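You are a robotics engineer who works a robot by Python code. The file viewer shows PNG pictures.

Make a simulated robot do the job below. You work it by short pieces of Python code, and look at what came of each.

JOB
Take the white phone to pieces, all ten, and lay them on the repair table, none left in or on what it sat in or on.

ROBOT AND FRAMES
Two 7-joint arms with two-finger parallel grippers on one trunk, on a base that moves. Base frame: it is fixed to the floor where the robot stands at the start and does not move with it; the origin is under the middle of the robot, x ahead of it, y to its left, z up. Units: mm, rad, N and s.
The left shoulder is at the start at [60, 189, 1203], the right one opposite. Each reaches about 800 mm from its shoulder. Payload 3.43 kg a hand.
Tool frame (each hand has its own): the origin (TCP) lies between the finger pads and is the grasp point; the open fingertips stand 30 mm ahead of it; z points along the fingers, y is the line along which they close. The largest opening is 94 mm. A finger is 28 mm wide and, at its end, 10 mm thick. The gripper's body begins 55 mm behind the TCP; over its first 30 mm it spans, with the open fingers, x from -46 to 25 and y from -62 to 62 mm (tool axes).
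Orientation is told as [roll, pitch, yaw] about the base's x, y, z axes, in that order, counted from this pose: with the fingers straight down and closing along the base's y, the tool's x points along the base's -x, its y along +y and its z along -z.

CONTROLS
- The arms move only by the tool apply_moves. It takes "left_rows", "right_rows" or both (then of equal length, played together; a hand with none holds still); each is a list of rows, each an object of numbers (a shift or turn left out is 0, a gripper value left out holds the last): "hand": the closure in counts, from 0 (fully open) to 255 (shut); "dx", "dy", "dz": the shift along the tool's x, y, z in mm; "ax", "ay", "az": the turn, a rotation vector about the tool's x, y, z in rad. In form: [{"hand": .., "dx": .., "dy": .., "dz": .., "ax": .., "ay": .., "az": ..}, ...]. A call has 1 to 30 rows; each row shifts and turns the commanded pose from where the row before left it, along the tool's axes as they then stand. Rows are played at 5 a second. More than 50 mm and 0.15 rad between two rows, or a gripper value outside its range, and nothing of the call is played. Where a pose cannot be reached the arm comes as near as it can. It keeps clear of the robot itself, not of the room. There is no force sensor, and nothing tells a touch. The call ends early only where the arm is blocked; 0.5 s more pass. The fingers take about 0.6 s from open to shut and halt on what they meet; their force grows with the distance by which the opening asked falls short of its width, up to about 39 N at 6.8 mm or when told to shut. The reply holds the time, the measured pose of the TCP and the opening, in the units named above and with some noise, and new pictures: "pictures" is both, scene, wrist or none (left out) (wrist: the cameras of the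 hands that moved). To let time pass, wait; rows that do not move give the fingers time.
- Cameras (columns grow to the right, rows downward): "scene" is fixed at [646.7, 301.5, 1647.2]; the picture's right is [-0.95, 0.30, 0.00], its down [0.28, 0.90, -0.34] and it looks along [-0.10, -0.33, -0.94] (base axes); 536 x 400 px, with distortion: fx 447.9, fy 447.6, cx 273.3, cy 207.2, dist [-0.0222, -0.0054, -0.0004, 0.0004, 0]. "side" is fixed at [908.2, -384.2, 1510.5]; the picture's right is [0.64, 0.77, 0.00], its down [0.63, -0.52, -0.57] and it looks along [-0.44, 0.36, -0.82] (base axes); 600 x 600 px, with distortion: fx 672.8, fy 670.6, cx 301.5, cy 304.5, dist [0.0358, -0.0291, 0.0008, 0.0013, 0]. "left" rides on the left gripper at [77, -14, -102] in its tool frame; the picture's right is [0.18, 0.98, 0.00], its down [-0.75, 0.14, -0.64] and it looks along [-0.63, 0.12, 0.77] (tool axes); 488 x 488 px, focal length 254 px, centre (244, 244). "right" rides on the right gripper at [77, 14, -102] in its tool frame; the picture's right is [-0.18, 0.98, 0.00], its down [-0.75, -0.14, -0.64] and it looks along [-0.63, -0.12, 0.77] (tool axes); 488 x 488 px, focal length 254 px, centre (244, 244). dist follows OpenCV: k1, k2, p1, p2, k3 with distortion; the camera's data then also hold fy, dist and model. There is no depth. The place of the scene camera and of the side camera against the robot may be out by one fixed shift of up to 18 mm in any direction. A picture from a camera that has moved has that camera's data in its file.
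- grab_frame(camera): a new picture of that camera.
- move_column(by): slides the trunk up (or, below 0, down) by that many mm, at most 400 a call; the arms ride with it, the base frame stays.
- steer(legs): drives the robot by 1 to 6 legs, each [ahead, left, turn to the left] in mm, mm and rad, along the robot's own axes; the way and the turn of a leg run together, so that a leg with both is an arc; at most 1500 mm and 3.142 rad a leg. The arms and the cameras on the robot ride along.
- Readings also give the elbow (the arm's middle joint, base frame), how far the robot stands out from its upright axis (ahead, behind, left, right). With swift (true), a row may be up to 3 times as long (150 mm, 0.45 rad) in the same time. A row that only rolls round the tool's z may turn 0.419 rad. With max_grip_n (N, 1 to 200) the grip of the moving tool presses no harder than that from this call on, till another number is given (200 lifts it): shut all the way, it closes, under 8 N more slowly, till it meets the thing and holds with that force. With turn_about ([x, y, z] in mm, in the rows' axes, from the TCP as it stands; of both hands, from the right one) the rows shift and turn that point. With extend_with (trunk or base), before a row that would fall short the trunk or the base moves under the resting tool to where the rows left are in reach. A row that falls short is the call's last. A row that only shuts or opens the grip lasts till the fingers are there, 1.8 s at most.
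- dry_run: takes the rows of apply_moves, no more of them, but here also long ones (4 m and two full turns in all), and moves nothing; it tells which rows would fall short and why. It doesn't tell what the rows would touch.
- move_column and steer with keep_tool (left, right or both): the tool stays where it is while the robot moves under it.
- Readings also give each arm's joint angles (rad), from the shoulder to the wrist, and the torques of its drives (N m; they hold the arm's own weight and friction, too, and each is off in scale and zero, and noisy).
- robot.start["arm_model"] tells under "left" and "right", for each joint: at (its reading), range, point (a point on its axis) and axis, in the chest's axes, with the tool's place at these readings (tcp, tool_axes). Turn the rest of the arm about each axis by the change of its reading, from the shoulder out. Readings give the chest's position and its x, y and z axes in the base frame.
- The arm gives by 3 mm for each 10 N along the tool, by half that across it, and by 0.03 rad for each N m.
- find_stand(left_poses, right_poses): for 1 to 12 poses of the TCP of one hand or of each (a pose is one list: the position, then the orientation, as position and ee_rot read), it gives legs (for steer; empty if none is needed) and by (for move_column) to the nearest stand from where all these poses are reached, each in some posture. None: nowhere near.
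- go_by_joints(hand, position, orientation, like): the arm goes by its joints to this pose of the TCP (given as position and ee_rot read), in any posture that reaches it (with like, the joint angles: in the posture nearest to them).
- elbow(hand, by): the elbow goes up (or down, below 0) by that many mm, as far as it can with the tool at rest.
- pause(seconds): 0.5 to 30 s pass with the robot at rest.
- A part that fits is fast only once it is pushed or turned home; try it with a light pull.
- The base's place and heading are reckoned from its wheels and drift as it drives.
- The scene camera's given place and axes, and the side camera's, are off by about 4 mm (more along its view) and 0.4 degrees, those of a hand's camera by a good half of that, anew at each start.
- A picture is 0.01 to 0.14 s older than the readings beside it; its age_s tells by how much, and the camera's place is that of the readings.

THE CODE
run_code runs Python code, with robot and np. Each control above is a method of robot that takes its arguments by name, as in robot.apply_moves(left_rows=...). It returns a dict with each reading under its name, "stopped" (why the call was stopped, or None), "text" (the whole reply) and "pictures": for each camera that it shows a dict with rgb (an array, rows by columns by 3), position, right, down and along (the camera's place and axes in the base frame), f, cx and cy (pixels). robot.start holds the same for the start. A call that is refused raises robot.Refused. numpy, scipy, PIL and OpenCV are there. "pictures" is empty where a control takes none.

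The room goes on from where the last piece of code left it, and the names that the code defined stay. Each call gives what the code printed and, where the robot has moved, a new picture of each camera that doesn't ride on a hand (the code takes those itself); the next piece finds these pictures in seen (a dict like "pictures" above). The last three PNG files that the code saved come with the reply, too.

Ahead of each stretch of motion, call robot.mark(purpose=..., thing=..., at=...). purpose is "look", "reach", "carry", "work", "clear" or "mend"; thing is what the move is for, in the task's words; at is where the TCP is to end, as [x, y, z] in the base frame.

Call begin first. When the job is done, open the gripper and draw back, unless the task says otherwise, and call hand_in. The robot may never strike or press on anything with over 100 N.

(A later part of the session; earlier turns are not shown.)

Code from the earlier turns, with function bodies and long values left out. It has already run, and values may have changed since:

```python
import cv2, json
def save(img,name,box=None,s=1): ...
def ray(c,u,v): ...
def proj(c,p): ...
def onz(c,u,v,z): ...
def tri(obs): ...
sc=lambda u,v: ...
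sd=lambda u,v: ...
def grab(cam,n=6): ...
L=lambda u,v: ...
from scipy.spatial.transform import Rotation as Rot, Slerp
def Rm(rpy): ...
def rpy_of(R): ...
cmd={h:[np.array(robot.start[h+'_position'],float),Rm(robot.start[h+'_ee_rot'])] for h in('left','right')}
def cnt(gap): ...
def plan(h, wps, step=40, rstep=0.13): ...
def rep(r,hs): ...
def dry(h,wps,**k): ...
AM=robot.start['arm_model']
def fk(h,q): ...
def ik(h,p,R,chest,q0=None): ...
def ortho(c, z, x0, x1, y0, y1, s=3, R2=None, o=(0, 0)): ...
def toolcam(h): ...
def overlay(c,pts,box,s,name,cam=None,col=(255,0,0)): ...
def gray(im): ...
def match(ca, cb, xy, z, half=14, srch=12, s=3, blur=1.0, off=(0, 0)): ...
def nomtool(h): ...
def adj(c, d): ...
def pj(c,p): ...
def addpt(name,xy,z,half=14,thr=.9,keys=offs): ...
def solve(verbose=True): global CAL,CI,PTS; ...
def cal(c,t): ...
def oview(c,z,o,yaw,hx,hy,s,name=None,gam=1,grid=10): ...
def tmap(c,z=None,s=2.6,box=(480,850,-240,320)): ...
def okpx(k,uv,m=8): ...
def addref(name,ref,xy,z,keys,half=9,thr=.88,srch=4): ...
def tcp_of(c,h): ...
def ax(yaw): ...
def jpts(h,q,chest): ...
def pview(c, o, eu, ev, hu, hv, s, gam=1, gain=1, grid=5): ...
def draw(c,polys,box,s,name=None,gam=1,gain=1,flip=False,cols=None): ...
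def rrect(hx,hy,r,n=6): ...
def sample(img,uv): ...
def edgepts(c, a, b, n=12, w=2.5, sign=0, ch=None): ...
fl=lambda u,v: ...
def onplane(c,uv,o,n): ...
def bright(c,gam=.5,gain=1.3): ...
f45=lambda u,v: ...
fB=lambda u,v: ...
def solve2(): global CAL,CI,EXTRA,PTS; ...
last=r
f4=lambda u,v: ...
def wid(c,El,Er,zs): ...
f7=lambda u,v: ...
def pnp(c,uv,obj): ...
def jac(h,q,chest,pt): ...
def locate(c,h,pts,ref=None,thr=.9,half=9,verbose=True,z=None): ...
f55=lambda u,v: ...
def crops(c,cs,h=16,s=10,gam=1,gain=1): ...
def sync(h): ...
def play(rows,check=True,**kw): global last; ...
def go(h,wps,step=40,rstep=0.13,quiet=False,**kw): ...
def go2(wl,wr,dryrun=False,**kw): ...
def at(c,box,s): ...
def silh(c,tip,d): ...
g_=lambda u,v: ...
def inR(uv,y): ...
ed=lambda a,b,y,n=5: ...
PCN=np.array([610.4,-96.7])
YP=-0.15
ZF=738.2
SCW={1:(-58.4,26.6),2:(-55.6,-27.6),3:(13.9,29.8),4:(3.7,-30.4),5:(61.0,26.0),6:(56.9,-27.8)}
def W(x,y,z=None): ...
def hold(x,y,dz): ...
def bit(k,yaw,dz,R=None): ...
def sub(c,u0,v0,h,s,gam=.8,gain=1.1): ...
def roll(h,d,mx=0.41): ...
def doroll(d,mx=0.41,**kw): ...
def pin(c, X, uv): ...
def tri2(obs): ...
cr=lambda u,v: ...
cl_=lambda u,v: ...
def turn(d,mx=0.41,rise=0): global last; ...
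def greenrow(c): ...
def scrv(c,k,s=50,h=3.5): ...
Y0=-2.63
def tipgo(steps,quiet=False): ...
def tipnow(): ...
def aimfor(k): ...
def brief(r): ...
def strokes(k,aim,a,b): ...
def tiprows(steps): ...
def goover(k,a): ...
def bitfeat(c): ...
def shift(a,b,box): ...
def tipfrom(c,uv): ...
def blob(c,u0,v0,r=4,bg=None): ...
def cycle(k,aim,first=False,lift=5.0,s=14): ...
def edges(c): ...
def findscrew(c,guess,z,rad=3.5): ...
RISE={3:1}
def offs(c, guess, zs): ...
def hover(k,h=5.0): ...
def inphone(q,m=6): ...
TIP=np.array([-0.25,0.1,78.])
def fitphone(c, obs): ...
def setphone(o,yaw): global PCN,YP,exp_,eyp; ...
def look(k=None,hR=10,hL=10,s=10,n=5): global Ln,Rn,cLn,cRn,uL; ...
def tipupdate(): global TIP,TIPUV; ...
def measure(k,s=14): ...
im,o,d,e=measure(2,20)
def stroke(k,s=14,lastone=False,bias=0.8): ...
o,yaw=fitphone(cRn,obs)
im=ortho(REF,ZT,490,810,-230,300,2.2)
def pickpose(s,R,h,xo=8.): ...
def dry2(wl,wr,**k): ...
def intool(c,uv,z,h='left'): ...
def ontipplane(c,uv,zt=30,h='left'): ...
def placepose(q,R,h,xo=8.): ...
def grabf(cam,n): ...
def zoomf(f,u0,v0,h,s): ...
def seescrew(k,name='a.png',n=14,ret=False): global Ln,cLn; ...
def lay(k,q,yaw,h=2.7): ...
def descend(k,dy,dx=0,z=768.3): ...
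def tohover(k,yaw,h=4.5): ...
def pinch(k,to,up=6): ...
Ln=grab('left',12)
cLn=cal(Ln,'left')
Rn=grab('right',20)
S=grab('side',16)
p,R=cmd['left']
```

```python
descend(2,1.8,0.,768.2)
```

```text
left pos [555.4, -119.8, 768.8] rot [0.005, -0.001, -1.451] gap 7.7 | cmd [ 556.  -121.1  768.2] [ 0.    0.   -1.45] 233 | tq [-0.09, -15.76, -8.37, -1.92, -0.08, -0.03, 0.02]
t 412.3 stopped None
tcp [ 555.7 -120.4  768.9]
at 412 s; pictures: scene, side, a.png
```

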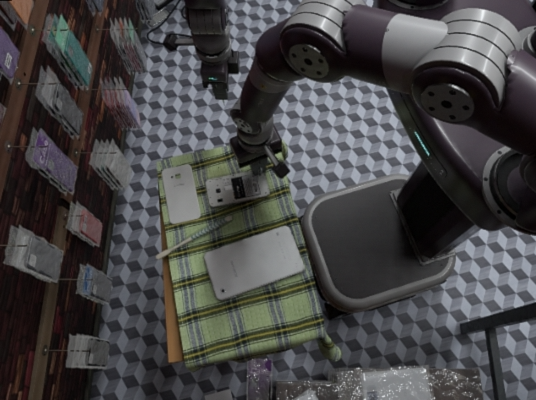

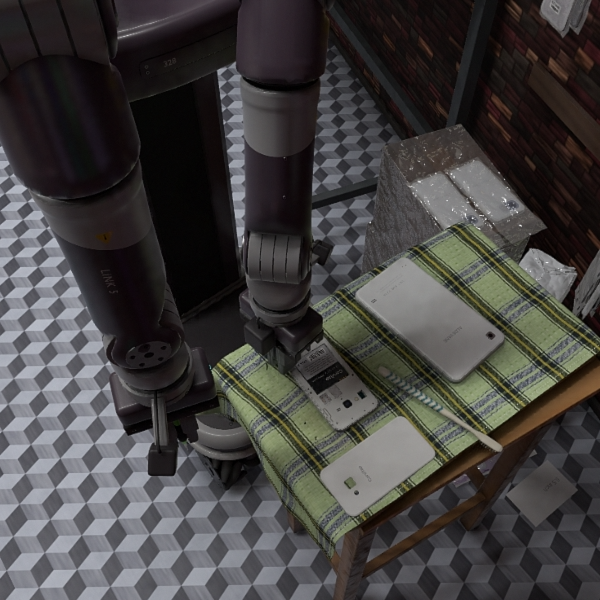

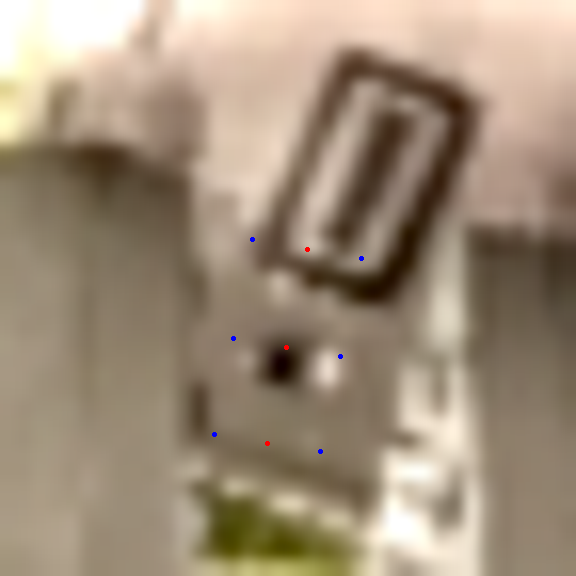

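```python
r=pinch(2,(560,-153),5.5)
```

```text
left pos [556.5, -119.6, 768.9] rot [-0.001, -0.004, -1.449] gap 1.3 | cmd [ 556.  -121.1  768.2] [ 0.    0.   -1.45] 255 | tq [0.2, -15.85, -7.35, -1.3, -0.17, -0.05, -0.05]
t 413.4 stopped None
tcp [ 555.3 -119.4  768.1]
left pos [556.3, -119.7, 772.5] rot [-0.003, -0.004, -1.449] gap 1.8 | cmd [ 556.  -121.1  773.7] [ 0.    0.   -1.45] 255 | tq [0.13, -17.49, -8.49, -1.97, -0.05, 0.0, -0.05]
t 414.3 stopped None
tcp [ 555.8 -121.4  771.3]
at 414 s; pictures: scene, side, a.png
```

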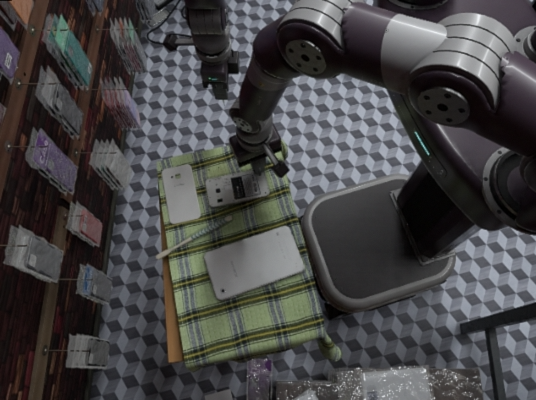

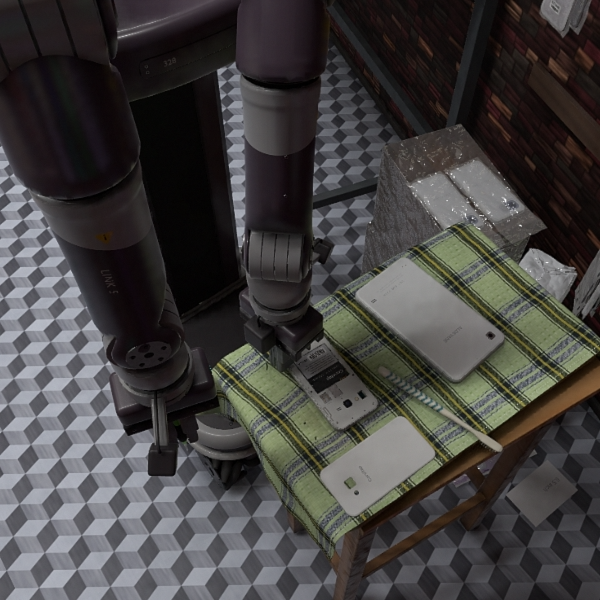

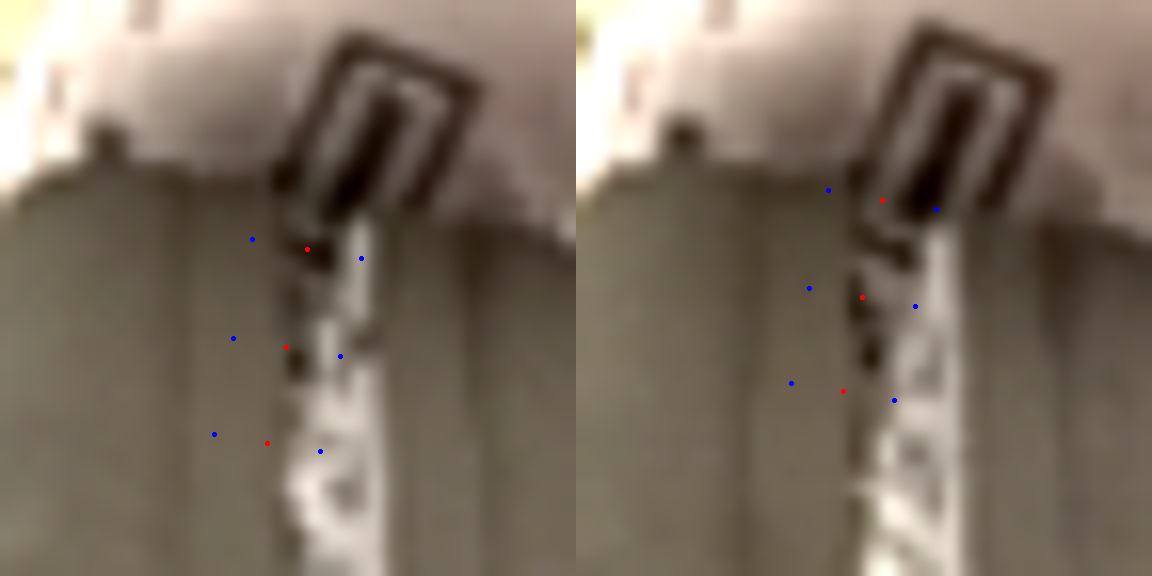

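```python
p,R=cmd['left']
robot.mark(purpose="work",thing="ease screw 2 out of its hole",at=[float(v) for v in p])
a=seescrew(2,ret=True,n=8); Lw0=Ln
r=go('left',[dict(p=p+[0,1.5,0]),dict(p=p+[1.5,0,0]),dict(p=p+[0,-1.5,0]),dict(p=p+[-1.5,0,0]),dict(p=p+[0,0.5,0.5])])
b=seescrew(2,ret=True,n=8); save(np.hstack([a,b]),'a.png')
```

```text
tcp [ 555.8 -121.4  771.3]
left pos [556.0, -118.6, 772.4] rot [-0.003, -0.004, -1.449] gap 1.8 | cmd [ 556.  -120.6  774.2] [ 0.    0.   -1.45] 255 | tq [0.31, -17.56, -8.67, -1.81, -0.19, -0.05, 0.02]
t 415.5 stopped None
tcp [ 555.2 -119.8  772.3]
at 416 s; pictures: scene, side, a.png
```

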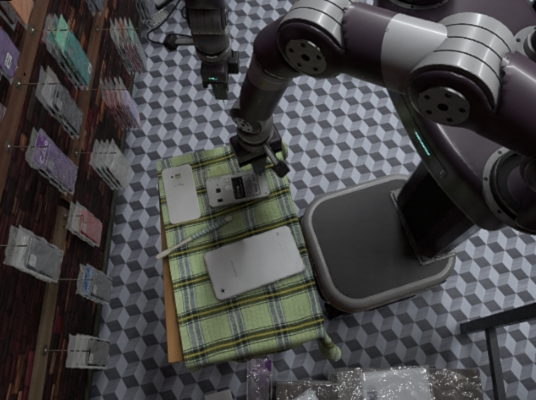

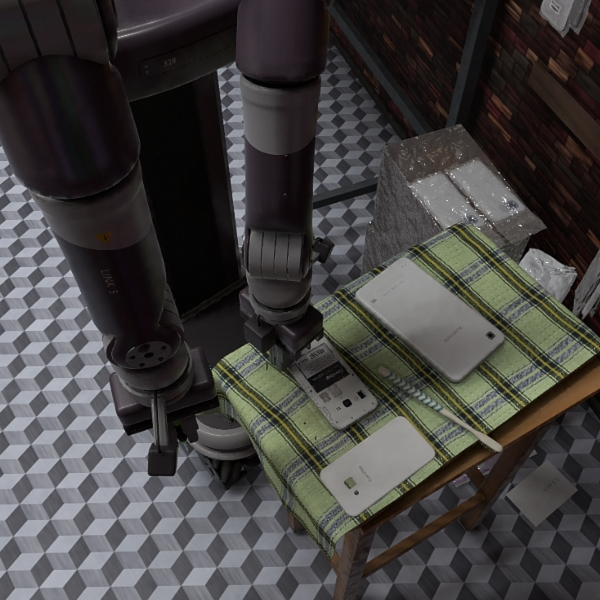

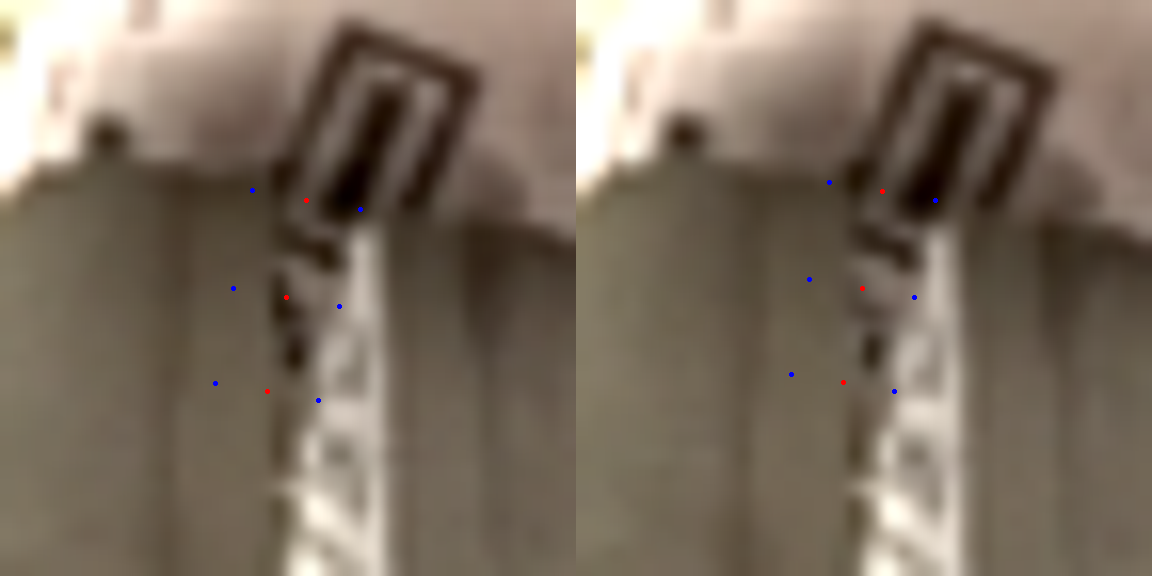

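```python
p,R=cmd['left']
robot.mark(purpose="mend",thing="the white phone, lifted by screw 2",at=[float(p[0]),float(p[1]),769.])
r=go('left',[dict(p=np.r_[p[:2],769.0],n=3),dict(g=cnt(7),n=3)]); print(r['left_joint angles'])
Ln=grab('left',12); cLn=cal(Ln,'left'); v=oview(cLn,ZF+1.2,PCN,YP,75,45,8,'b.png',gam=.7)
Rn=grab('right',12); cRn=cal(Rn,'right')
RLH=Rm([0,-0.873,-1.55]); ph=hold(-52,21,-1.5); print(ph)
c_=ph+RLH@[-22,47,-55]; print(c_,np.linalg.norm((c_-W(*SCW[3]))[:2])-24.4)
p=cmd['left'][0]
wl=[dict(p=p+[0,0,12]),dict(p=ph+[0,0,16],R=RLH),dict(p=ph,n=3)]
dry('left',wl)
```

```text
left pos [556.7, -120.8, 769.3] rot [0.001, -0.004, -1.449] gap 7.3 | cmd [ 556.  -120.6  769. ] [ 0.    0.   -1.45] 236 | tq [-0.15, -16.94, -8.59, -1.83, -0.05, -0.07, -0.03]
t 417.2 stopped None
[-0.806, 1.372, 0.134, 1.346, -0.005, 0.284, -0.642]
[561.96866637 -49.65498434 765.4035595 ]
[608.37606877 -20.67505989 817.60046536] 19.699935284742082
11 every row is in reach
at 417 s; pictures: scene, side, b.png
```

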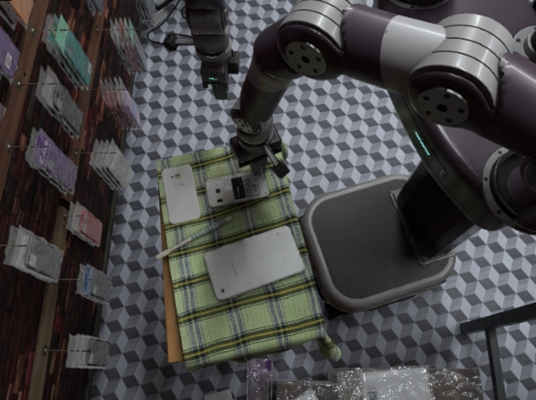

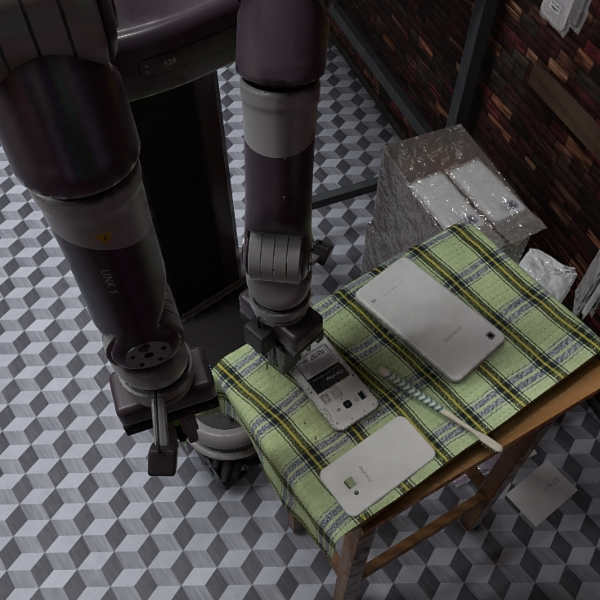

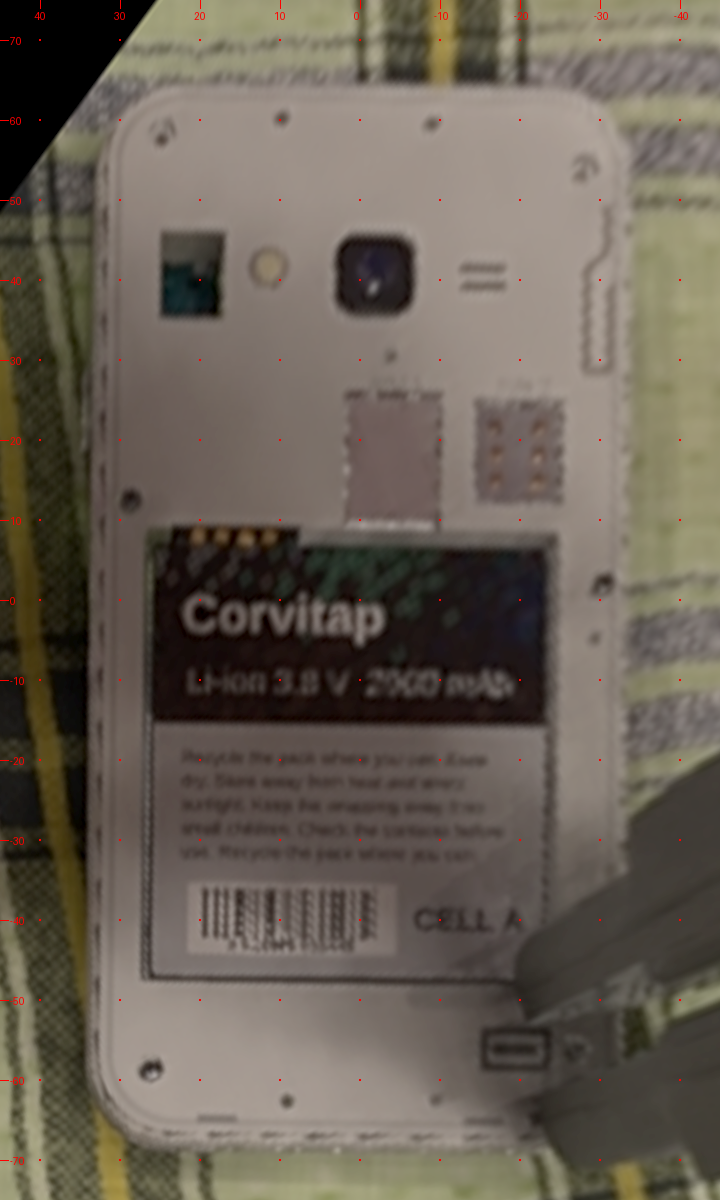

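```python
setphone(np.array([612.5,-88.5])+[-0.3,0.4],-0.092)
a=np.r_[W(*SCW[3])[:2]-[0.3,1.0],741.5]; ph=hold(-52,21,-1.5)
robot.mark(purpose="mend",thing="screw 3, more turns",at=[float(v) for v in (a+[0,0,78])])
Rend=Rm([0,0,Y0]); pend=a-Rend@TIP
pr,Rr0=cmd['right']; tot=2.8-Y0; nroll=11; rollpart=tot-6*0.14
rr=roll('right',-rollpart,0.418); Rmid=Rm([0,0,2.8-rollpart])
old=cmd['right']; cmd['right']=[pr,Rmid]
rr+=plan('right',[dict(p=pend+[0,0,8],R=Rend,n=6,rstep=.145),dict(p=pend,n=2)])[0]; cmd['right']=old
p=cmd['left'][0]
rl,pl_,Rl_,gl_=plan('left',[dict(p=p+[0,0,12]),dict(p=ph+[0,0,16],R=RLH),dict(p=ph+[0,0,4]),dict(p=ph,n=2)])
rl+=[dict(dx=0.)]*(len(rr)-len(rl)); print(len(rr),len(rl))
r=play({'left':rl,'right':rr}); cmd['left']=[pl_,Rl_]; cmd['right']=[pend,Rend]; rep(r,['left','right']); print(r['left_joint angles'],r['right_joint angles'])
RISE[3]=6
im,o,d,e=measure(3,20); print(o,d,e,TIP); save(im,'a.png')
Ln=grab('left',16); save(bright(Ln,.8,1.1),'b.png',box=(200,140,460,260),s=5)
```

```text
19 19
Traceback (most recent call last):
  File "code145", line 12, in <module>
    r=play({'left':rl,'right':rr}); cmd['left']=[pl_,Rl_]; cmd['right']=[pend,Rend]; rep(r,['left','right']); print(r['left_joint angles'],r['right_joint angles'])
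  File "code51", line 7, in play
    if 'every row is in reach' not in tx: raise RuntimeError(tx)
                                          ^^^^^^^^^^^^^^^^^^^^^^
RuntimeError: right hand would fall short: row 1, 8, 9, 10 (row 1: the arm can't take that pose from this posture; short by 3.0 mm and 0.279 rad; the last pose is in reach with the trunk moved by -50.0 mm; with extend_with the robot looks for a place from which the rows are in reach)
at 417 s; pictures: scene, side
```

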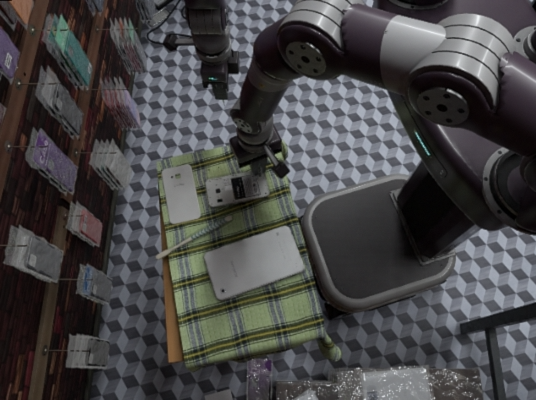

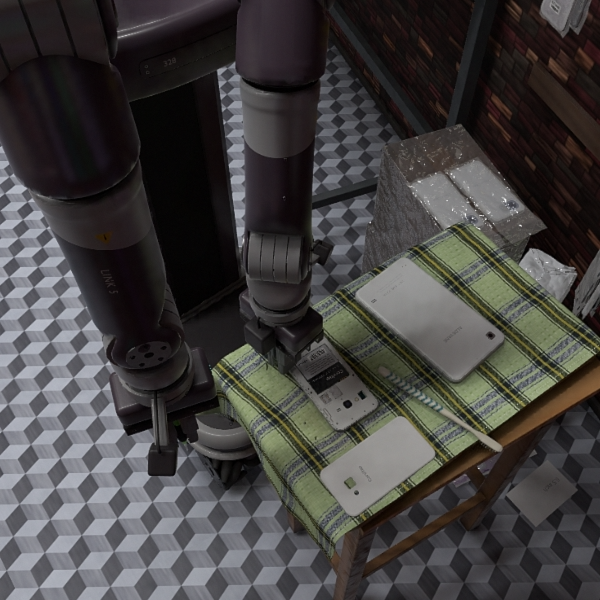

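```python
print(last['right_joint angles'],last['right joints allow a turn about the tool\'s z of'] if 'right joints allow a turn about the tool\'s z of' in last else '')
rr=[dict(dx=0.)]*5+plan('right',[dict(p=pend+[0,0,8],R=Rm([0,0,2.8-0.84]),n=6,rstep=.145)])[0]+roll('right',-(tot-.84),0.418)+[dict(dz=4.)]*2
rl,pl_,Rl_,gl_=plan('left',[dict(p=p+[0,0,12]),dict(p=ph+[0,0,16],R=RLH),dict(p=ph+[0,0,4]),dict(p=ph,n=2)])
rl+=[dict(dx=0.)]*(len(rr)-len(rl)); print(len(rr),len(rl))
print(robot.dry_run(left_rows=rl,right_rows=rr)['text'])
print(robot.dry_run(right_rows=roll('right',-.8,.41))['text'])
```

```text
[0.297, 1.134, 0.047, 1.955, -1.538, -0.003, -1.557] 
24 24
right hand would fall short: row 8 (row 8: the arm can't take that pose from this posture; short by 29.0 mm and 0.105 rad; the last pose is in reach with the trunk moved by -50.0 mm; with extend_with the robot looks for a place from which the rows are in reach)
right hand would fall short: row 1 (row 1: the arm can't take that pose from this posture; short by 3.0 mm and 0.279 rad; another posture of the arm reaches the last pose; with extend_with the robot looks for a place from which the rows are in reach)
at 417 s; pictures: scene, side
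```

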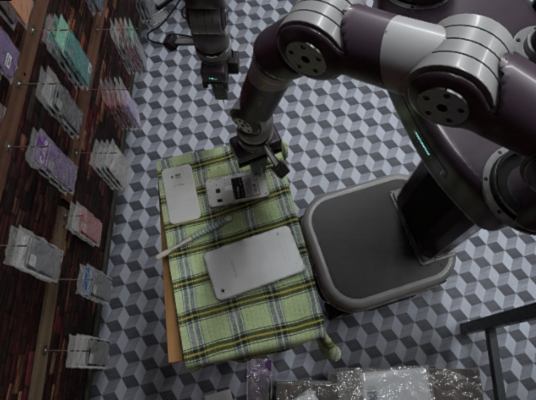

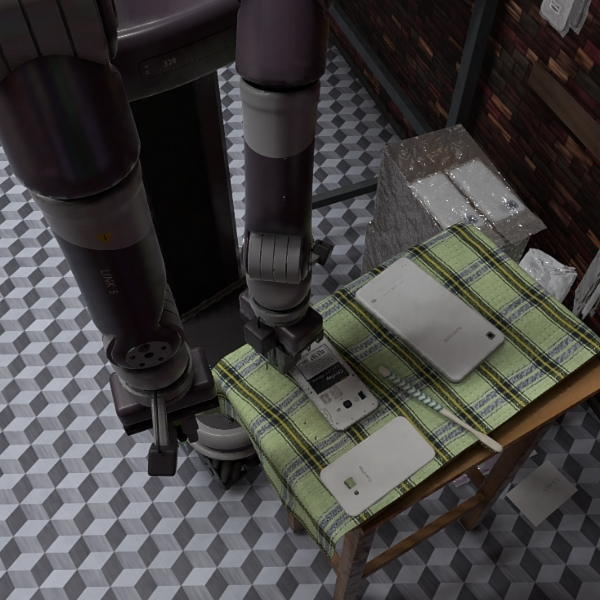

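```python
ch=np.array(last['chest position']); q0=np.array(last['right_joint angles'])
pt=pend+[0,-8,22]; Rt=Rm([0,0,-2.55])
q1,err=ik('right',pt,Rt,ch,[-0.332,0.955,0.623,1.36,0.002,0.22,2.88]); print(q1.round(3),err,AM['right']['range'])
for s in np.linspace(0,1,9):
    pp_,RR_=fk('right',q0+s*(q1-q0)); print((pp_+ch+RR_@TIP).round(0),RR_[:,2].round(2))
```

```text
[-0.32   0.886  0.6    1.389  0.002  0.268  2.868] 4.381865645895218e-05 [[-2.25147, 2.25147], [-0.31416, 2.70526], [-0.45379, 1.65806], [0.03491, 2.56563], [-2.86234, 2.86234], [-2.00713, 0.95993], [-3.00197, 3.00197]]
[ 587. -290.  761.] [ 0.01  0.   -1.  ]
[ 606. -277.  761.] [ 0.03 -0.04 -1.  ]
[ 621. -260.  761.] [ 0.04 -0.07 -1.  ]
[ 633. -238.  762.] [ 0.04 -0.08 -1.  ]
[ 640. -212.  762.] [ 0.04 -0.09 -0.99]
[ 643. -183.  762.] [ 0.04 -0.09 -1.  ]
[ 642. -149.  763.] [ 0.03 -0.07 -1.  ]
[ 637. -110.  763.] [ 0.02 -0.04 -1.  ]
[628. -69. 763.] [ 0. -0. -1.]
at 417 s; pictures: none, as the robot has not moved
```

```python
robot.mark(purpose="reach",thing="steady the white phone",at=[float(v) for v in ph])
p=cmd['left'][0]
r=go('left',[dict(p=p+[0,0,12]),dict(p=ph+[0,0,16],R=RLH),dict(p=ph+[0,0,4]),dict(p=ph,n=2)]); print(r['left_joint angles'])
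robot.mark(purpose="mend",thing="screw 3, more turns",at=[float(v) for v in pend])
r=robot.go_by_joints(hand='right',position=[float(v) for v in pt],orientation=[0,0,-2.55],like=[float(v) for v in q1]); last=r
print(r['right_position'],r['right_ee_rot'],r['right_joint angles'],r['stopped'],r['clock'])
Rn=grab('right',10); cRn=cal(Rn,'right'); print(tcp_of(cRn,'right')[0],edges(Rn))
Ln=grab('left',16); save(bright(Ln,.8,1.1),'b.png',box=(200,140,460,260),s=5)
```

```text
left pos [563.1, -48.7, 767.3] rot [0.007, -0.881, -1.559] gap 7.3 | cmd [562.1 -48.6 765.4] [ 0.    -0.873 -1.55 ] 236 | tq [-0.11, -9.31, -3.32, -0.91, -0.21, -0.62, -0.11]
t 419.9 stopped None
[-0.257, 1.033, 1.477, 0.349, 1.606, 0.838, -2.779]
Traceback (most recent call last):
  File "code149", line 5, in <module>
    r=robot.go_by_joints(hand='right',position=[float(v) for v in pt],orientation=[0,0,-2.55],like=[float(v) for v in q1]); last=r
Refused: it found no way there; nothing moved
at 420 s; pictures: scene, side
```

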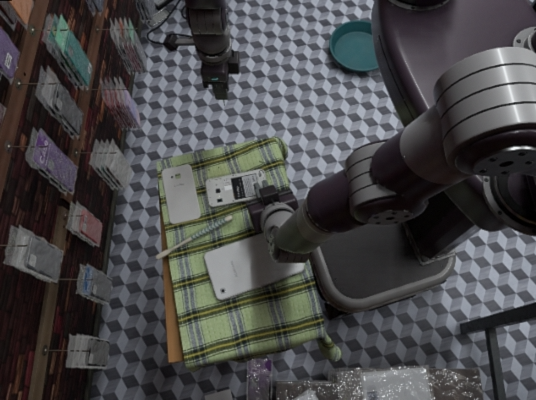

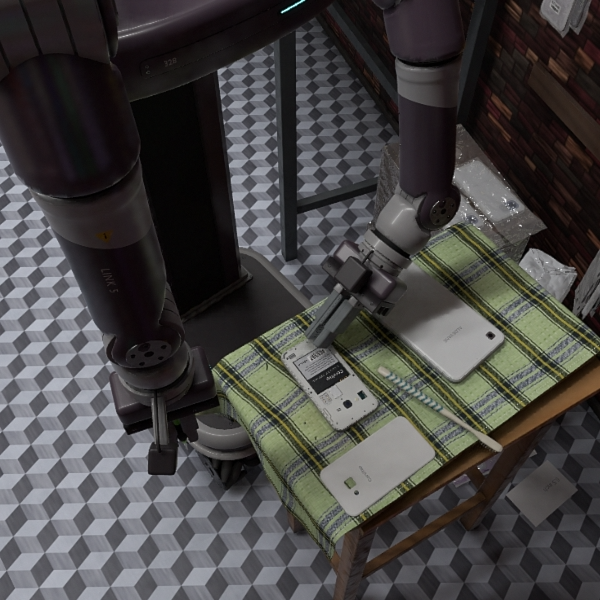

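```python
ch=np.array(last['chest position']); q0=np.array(last['right_joint angles'])
for pt,yw in [(np.array([628.,-110,842]),-2.5),(np.array([625.,-140,842]),-2.35),(np.array([620.,-170,842]),-2.2)]:
    q1,err=ik('right',pt,Rm([0,0,yw]),ch,[-0.25,0.95,0.55,1.45,0.002,0.22,2.7]); print(q1.round(3),err)
    zs=[(lambda a:a[0]+ch+a[1]@TIP)(fk('right',q0+s*(q1-q0)))[2] for s in np.linspace(0,1,9)]; assert min(zs)>755
    try:
        r=robot.go_by_joints(hand='right',position=[float(v) for v in pt],orientation=[0,0,yw],like=[float(v) for v in q1]); last=r
        print(r['right_position'],r['right_ee_rot'],r['right_joint angles'],r['stopped'],r['clock']); cmd['right']=[pt,Rm([0,0,yw])]; break
    except robot.Refused as e: print(e)
Rn=grab('right',10); cRn=cal(Rn,'right'); print(tcp_of(cRn,'right')[0],edges(Rn))
Ln=grab('left',16); save(bright(Ln,.8,1.1),'b.png',box=(200,140,460,260),s=5)
```

```text
[-0.213  0.892  0.548  1.486  0.002  0.218  2.711] 4.281804854496569e-05
it found no way there; nothing moved
[-0.135  0.875  0.563  1.512  0.002  0.193  2.483] 0.0006002089023659435
it found no way there; nothing moved
[-0.055  0.859  0.578  1.537  0.001  0.169  2.253] 0.001369531178528087
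it found no way there; nothing moved
[ 586.46289088 -288.13663684  836.49804612] (186.39, 190.91, 235.24)
at 420 s; pictures: scene, side, b.png
```

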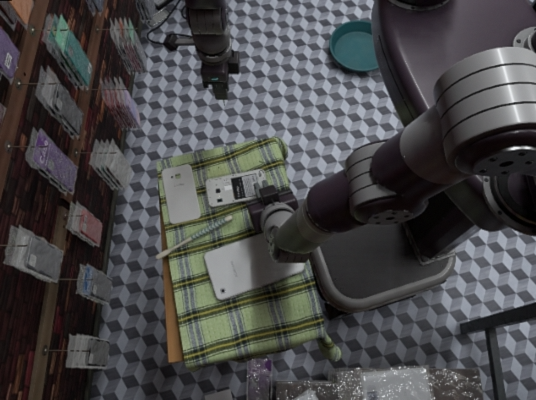

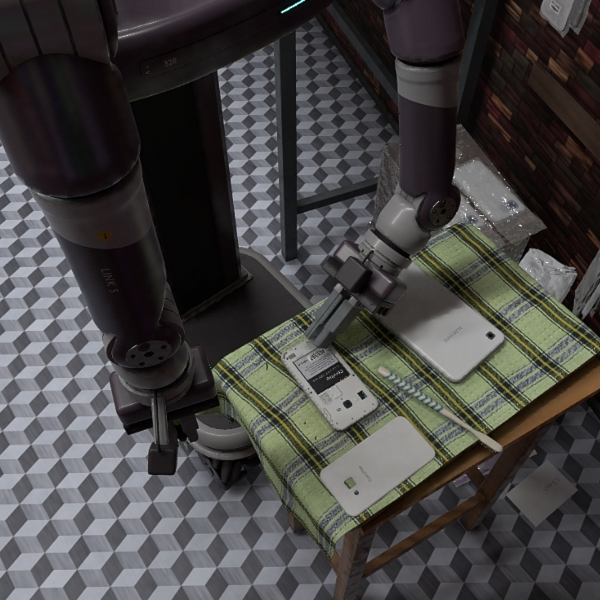

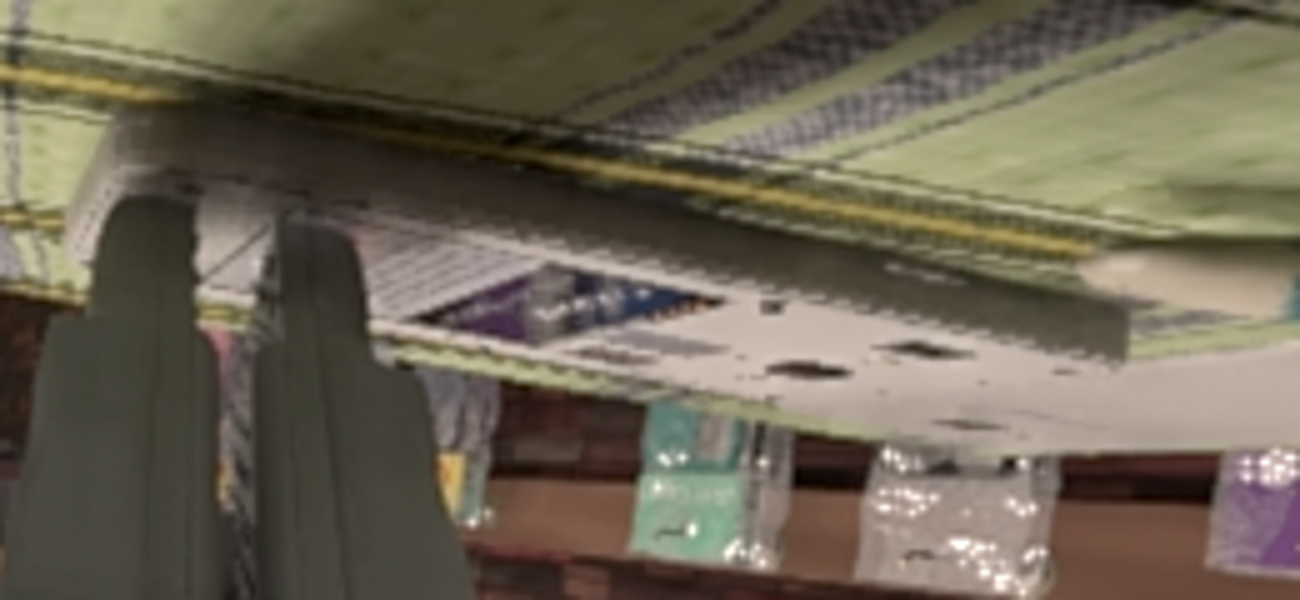

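```python
def jointwps(h,q0,q1,ch,n,pstart,Rstart,pe,Re):
    w=[]; p0_,Ra0=fk(h,q0); p1_,Ra1=fk(h,q1)
    d0=pstart-(p0_+ch); d1=pe-(p1_+ch); e0=Rot.from_matrix(Rstart@Ra0.T).as_rotvec(); e1=Rot.from_matrix(Re@Ra1.T).as_rotvec()
    for s in np.linspace(0,1,n+1)[1:]:
        pp_,RR_=fk(h,q0+s*(q1-q0)); w.append(dict(p=pp_+ch+d0+s*(d1-d0),R=Rot.from_rotvec(e0+s*(e1-e0)).as_matrix()@RR_,step=49,rstep=.149))
    return w
for yw,n in [(2.8,8),(2.4,8),(2.0,10),(3.0,8)]:
    pt=pend+[0,0,10]; Rt=Rm([0,0,yw])
    q1,err=ik('right',pt,Rt,ch,[-0.332,0.955,0.623,1.36,0.002,0.25,2.964-(yw-Y0)])
    w=jointwps('right',q0,q1,ch,n,cmd['right'][0],cmd['right'][1],pt,Rt)
    rows=plan('right',w)[0]; rows2=rows+roll('right',-(yw-Y0),.418)
    print(yw,len(rows),len(rows2),robot.dry_run(right_rows=rows2)['text'])
```

```text
2.8 8 21 every row is in reach
2.4 8 21 every row is in reach
2.0 10 22 every row is in reach
3.0 8 22 every row is in reach
at 420 s; pictures: scene, side
```

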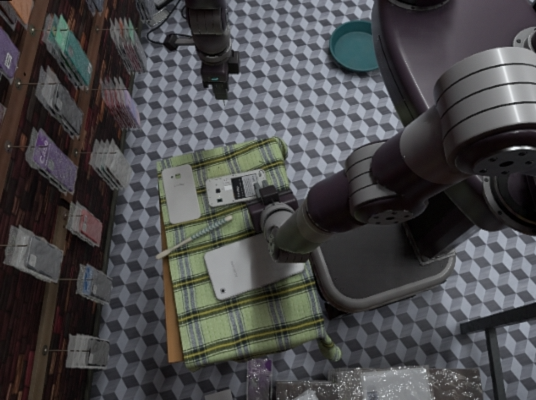

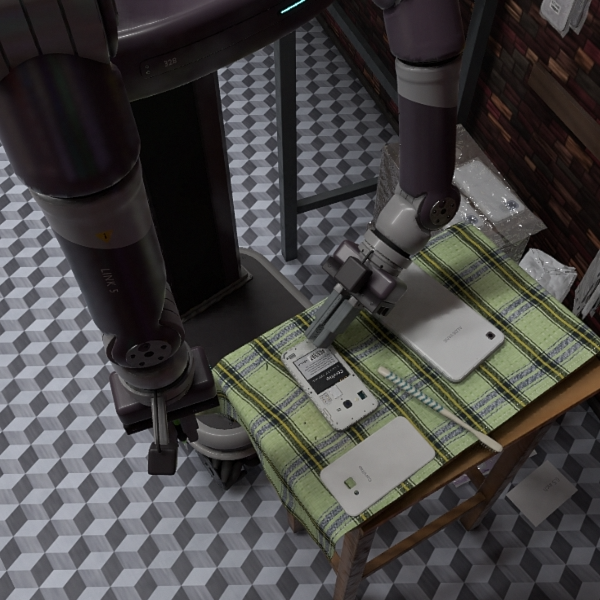

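```python
yw=2.4; pt=pend+[0,0,10]; Rt=Rm([0,0,yw])
q1,err=ik('right',pt,Rt,ch,[-0.332,0.955,0.623,1.36,0.002,0.25,2.964-(yw-Y0)])
rows=plan('right',jointwps('right',q0,q1,ch,8,cmd['right'][0],cmd['right'][1],pt,Rt))[0]+roll('right',-(yw-Y0),.418)+[dict(dz=4.)]*2
r=play({'right':rows}); cmd['right']=[pt-[0,0,8],Rm([0,0,Y0])]; rep(r,['right']); print(r['right_joint angles'])
RISE[3]=6
im,o,d,e=measure(3,20); print(o,d,e,TIP,tcp_of(cRn,'right')[0]); save(im,'a.png')
save(bright(Ln,.8,1.1),'b.png',box=(300,170,420,290),s=7)
```

```text
right pos [629.5, -60.6, 823.0] rot [-0.003, 0.001, -2.629] gap 11.0 | cmd [628.7 -60.5 821.5] [ 0.    0.   -2.63] 255 | tq [0.73, -14.9, -6.75, -2.34, 0.01, -0.03, -0.07]
t 425.0 stopped None
[-0.333, 1.239, -0.016, 1.747, 0.012, 0.171, 2.955]
[ 0.60972163 -1.72126398] 42.530167 (186.1, 190.8, 234.72) [-0.356  0.1   78.   ] [629.05227146 -58.86305577 822.28180598]
at 425 s; pictures: scene, side, a.png, b.png
```

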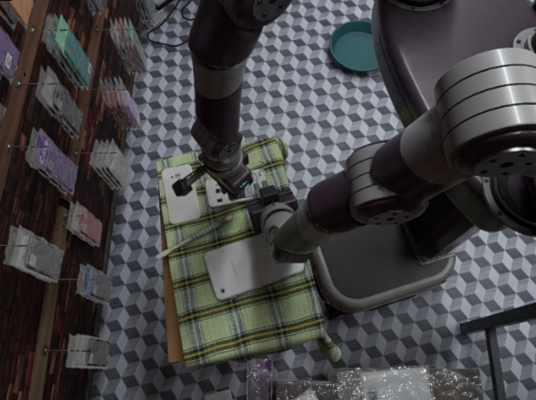

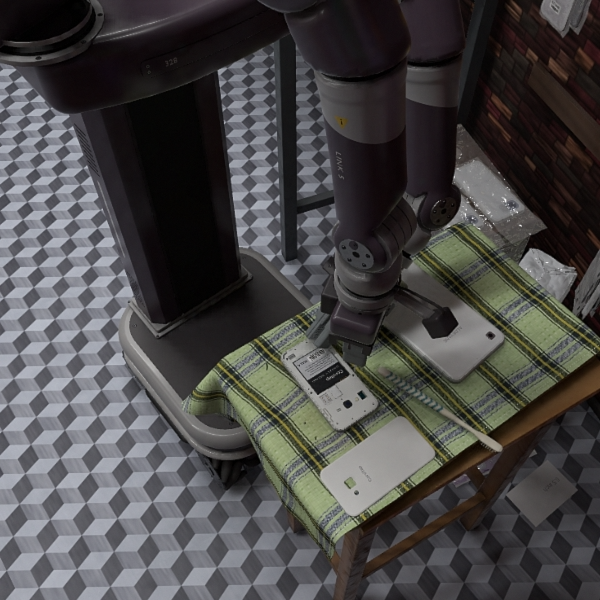

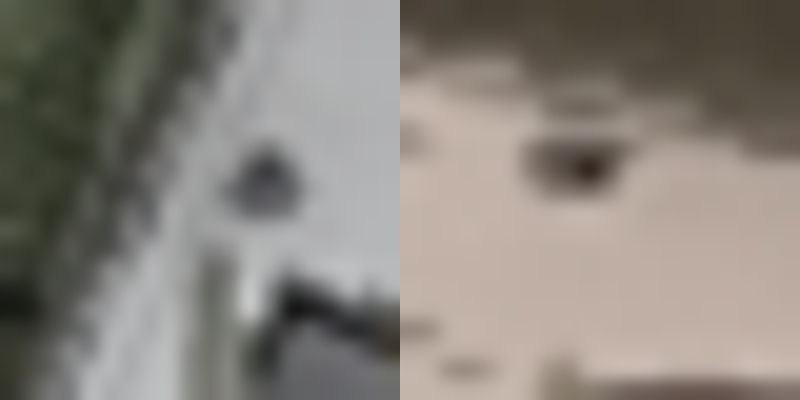

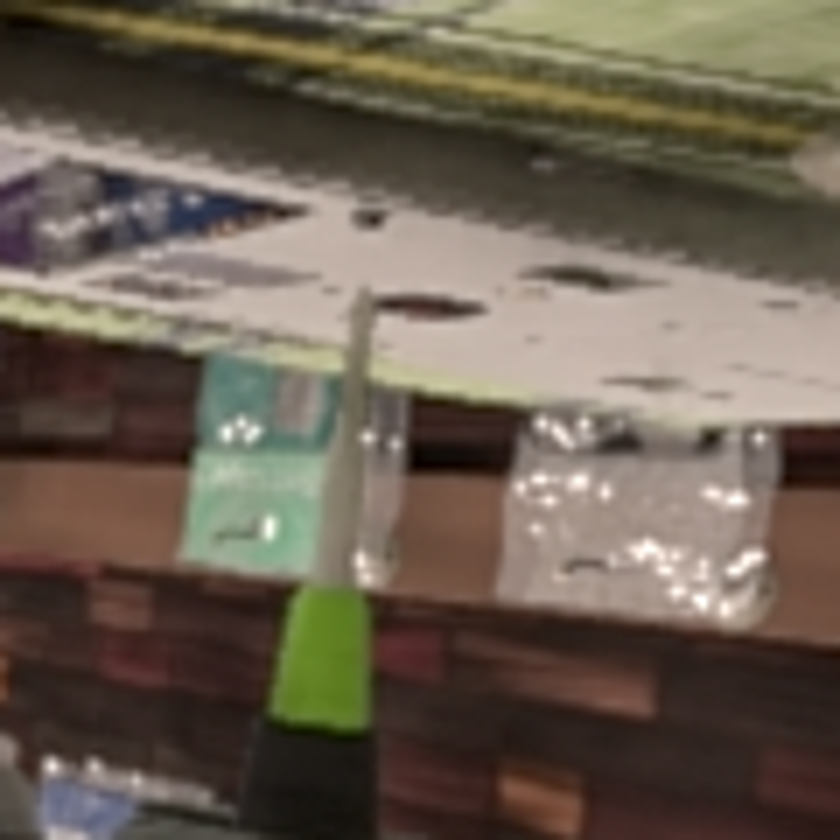

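```python
def headcrop(k,n=20,h=7,s=20):
    global Ln
    Ln=grab('left',n); cl=cal(Ln,'left'); u=pj(cl,W(*SCW[k]))[0]
    g=cv2.GaussianBlur(Ln['rgb'].astype(np.float32).mean(2),(0,0),1.0); V,U=np.mgrid[0:488,0:488]
    m=(abs(U-u[0])<7)&(V>u[1]-1)&(V<u[1]+6); v,uu=np.unravel_index(np.where(m,g,999).argmin(),g.shape)
    return sub(Ln,uu,v,h,s)
HC=[headcrop(3)]; ims=[]
for j in range(2):
    ims.append(stroke(3,bias=0.35)); HC.append(headcrop(3))
save(np.vstack(ims),'a.png'); save(np.hstack(HC),'b.png')
```

```text
6 t 432.3 off [ 0.6 -1.7] aim [629.3 -62.3 735.7] tq [-12.71, -5.62, -2.22] seat [0.6 0.4 3.4] TIP [-0.4  0.1 78. ] [243.4 172.5]
7 t 440.7 off [-0.4 -0.2] aim [629.2 -62.3 735.7] tq [-12.98, -5.61, -2.19] seat [-0.   0.5  4.6] TIP [-0.4  0.1 78. ] [243.4 172.5]
at 441 s; pictures: scene, side, a.png, b.png
```

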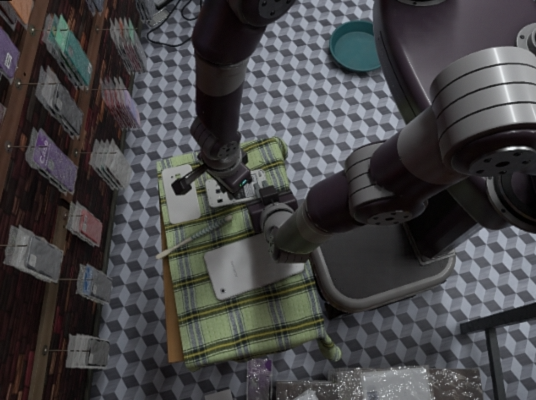

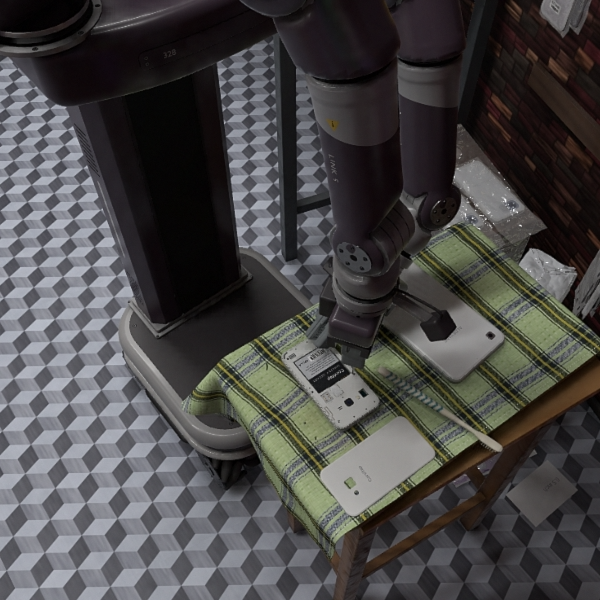

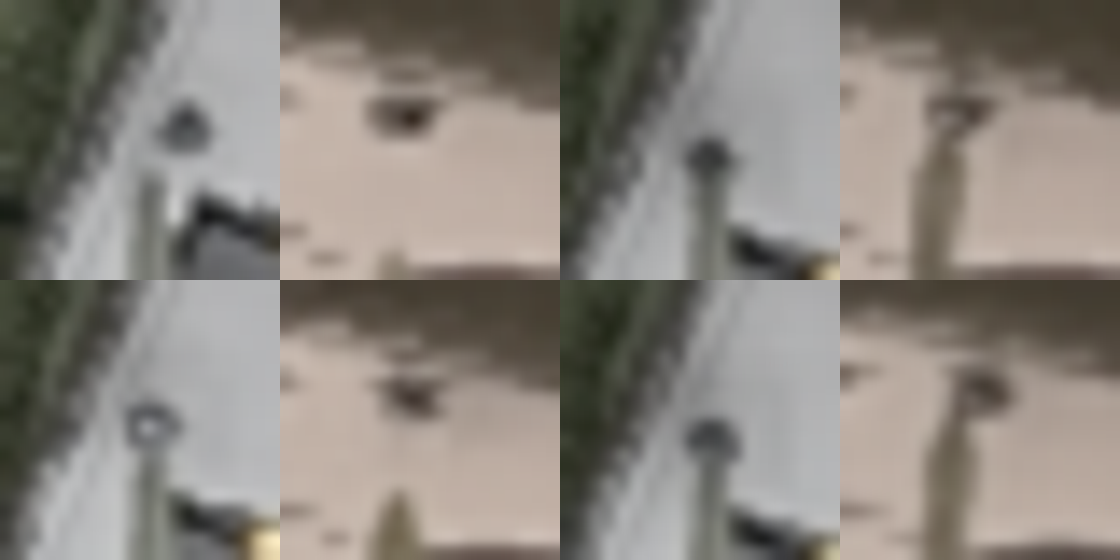

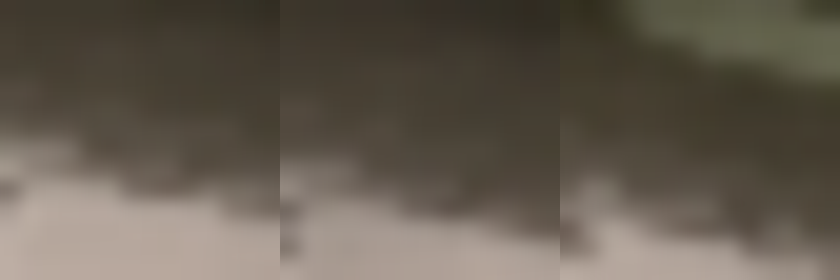

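```python
im,o,d,e=measure(3,20); print(o,d,e,TIP); save(im,'a.png')
Ln=grab('left',20); save(bright(Ln,.8,1.1),'b.png',box=(200,140,460,260),s=5)
Rn=grab('right',14); cRn=cal(Rn,'right'); v=oview(cRn,ZF+.5,PCN,YP,75,45,8,'c.png',gam=.7); print(last['left_joint torques'],last['left_position'])
```

```text
[-0.27618988  2.82111839] 39.706184 (186.55, 191.12, 234.17) [-0.741  0.1   78.   ]
[-0.19, -9.46, -3.03, -0.71, -0.35, -0.46, -0.06] [563.9, -47.5, 767.6]
at 441 s; pictures: a.png, b.png, c.png
```

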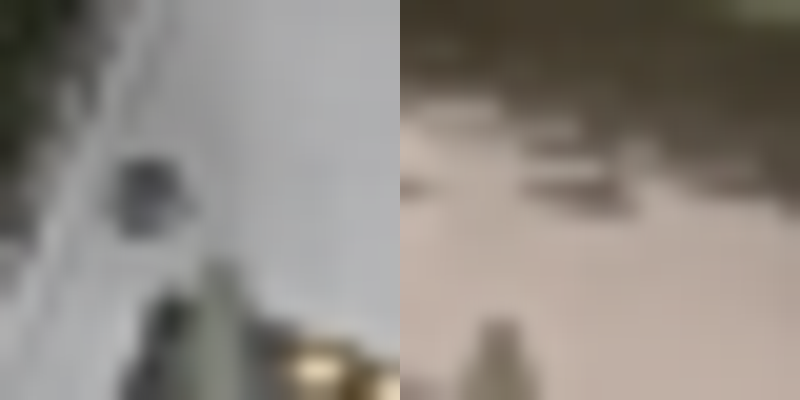

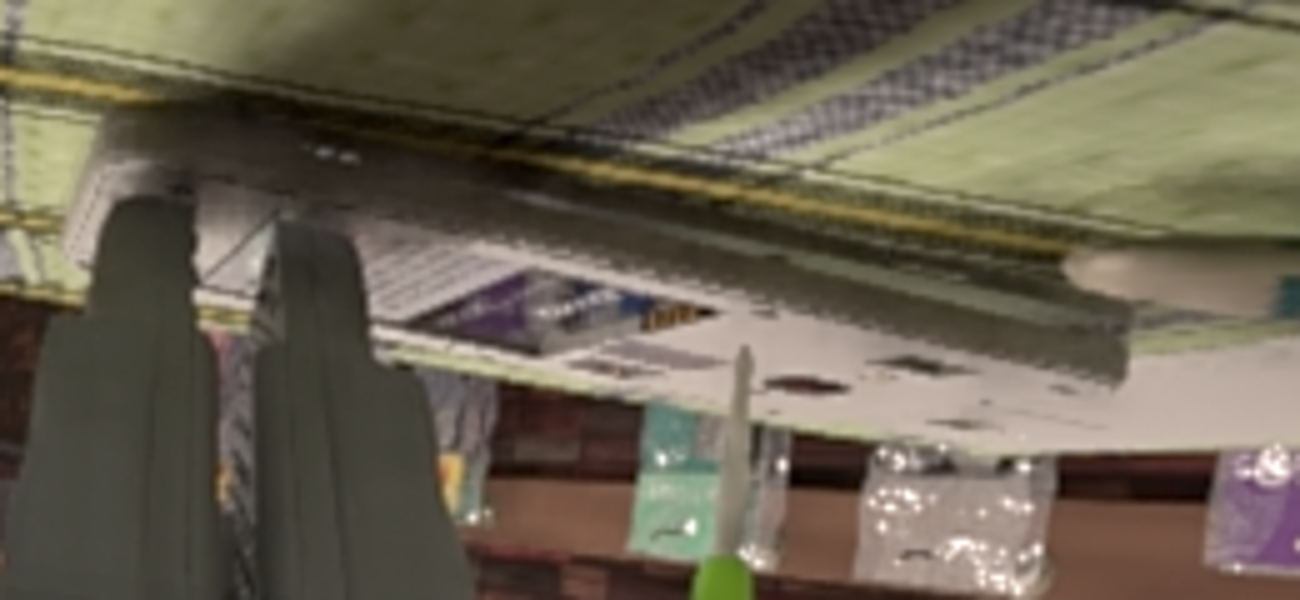

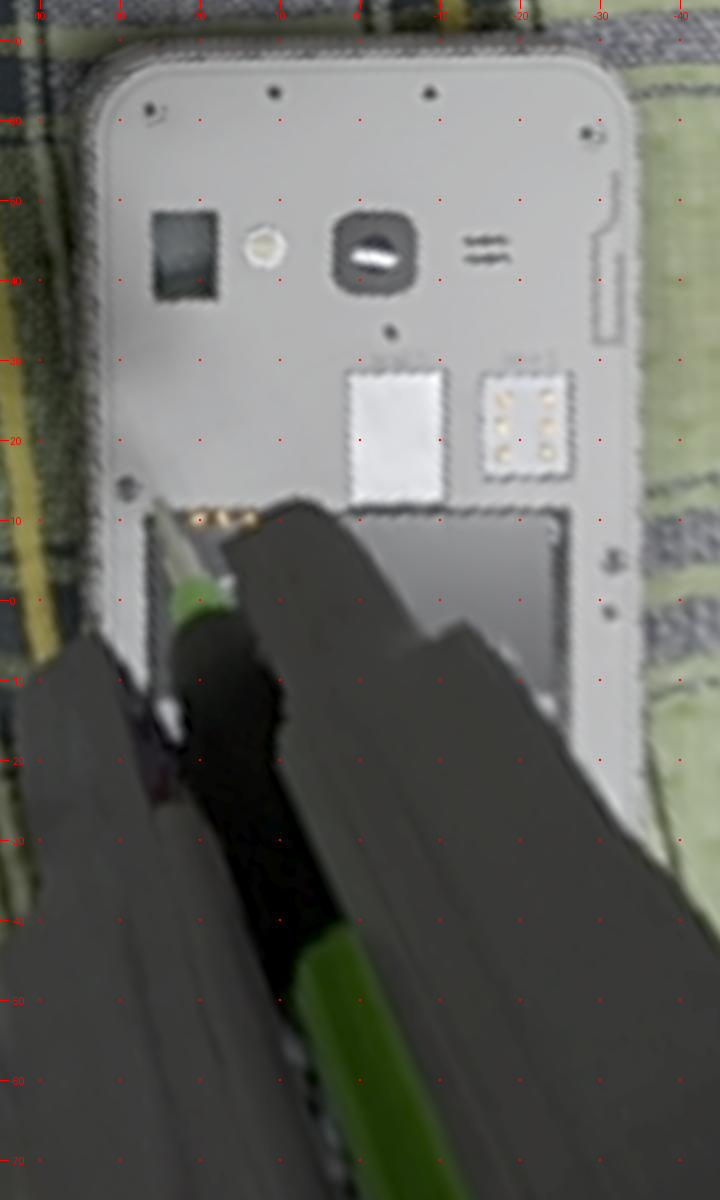

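```python
f=grabf('left',30)
w=np.clip((f[155:235,290:450]/150),0,1)**.6*255; save(w.astype(np.uint8),'a.png',s=9)
S=grab('side',20); save(bright(S,.7,1.2),'b.png',box=(270,325,400,445),s=8)
save(bright(Rn,.7,1.2),'c.png',box=(210,70,400,220),s=7)
```

```text
at 441 s; pictures: a.png, b.png, c.png
```

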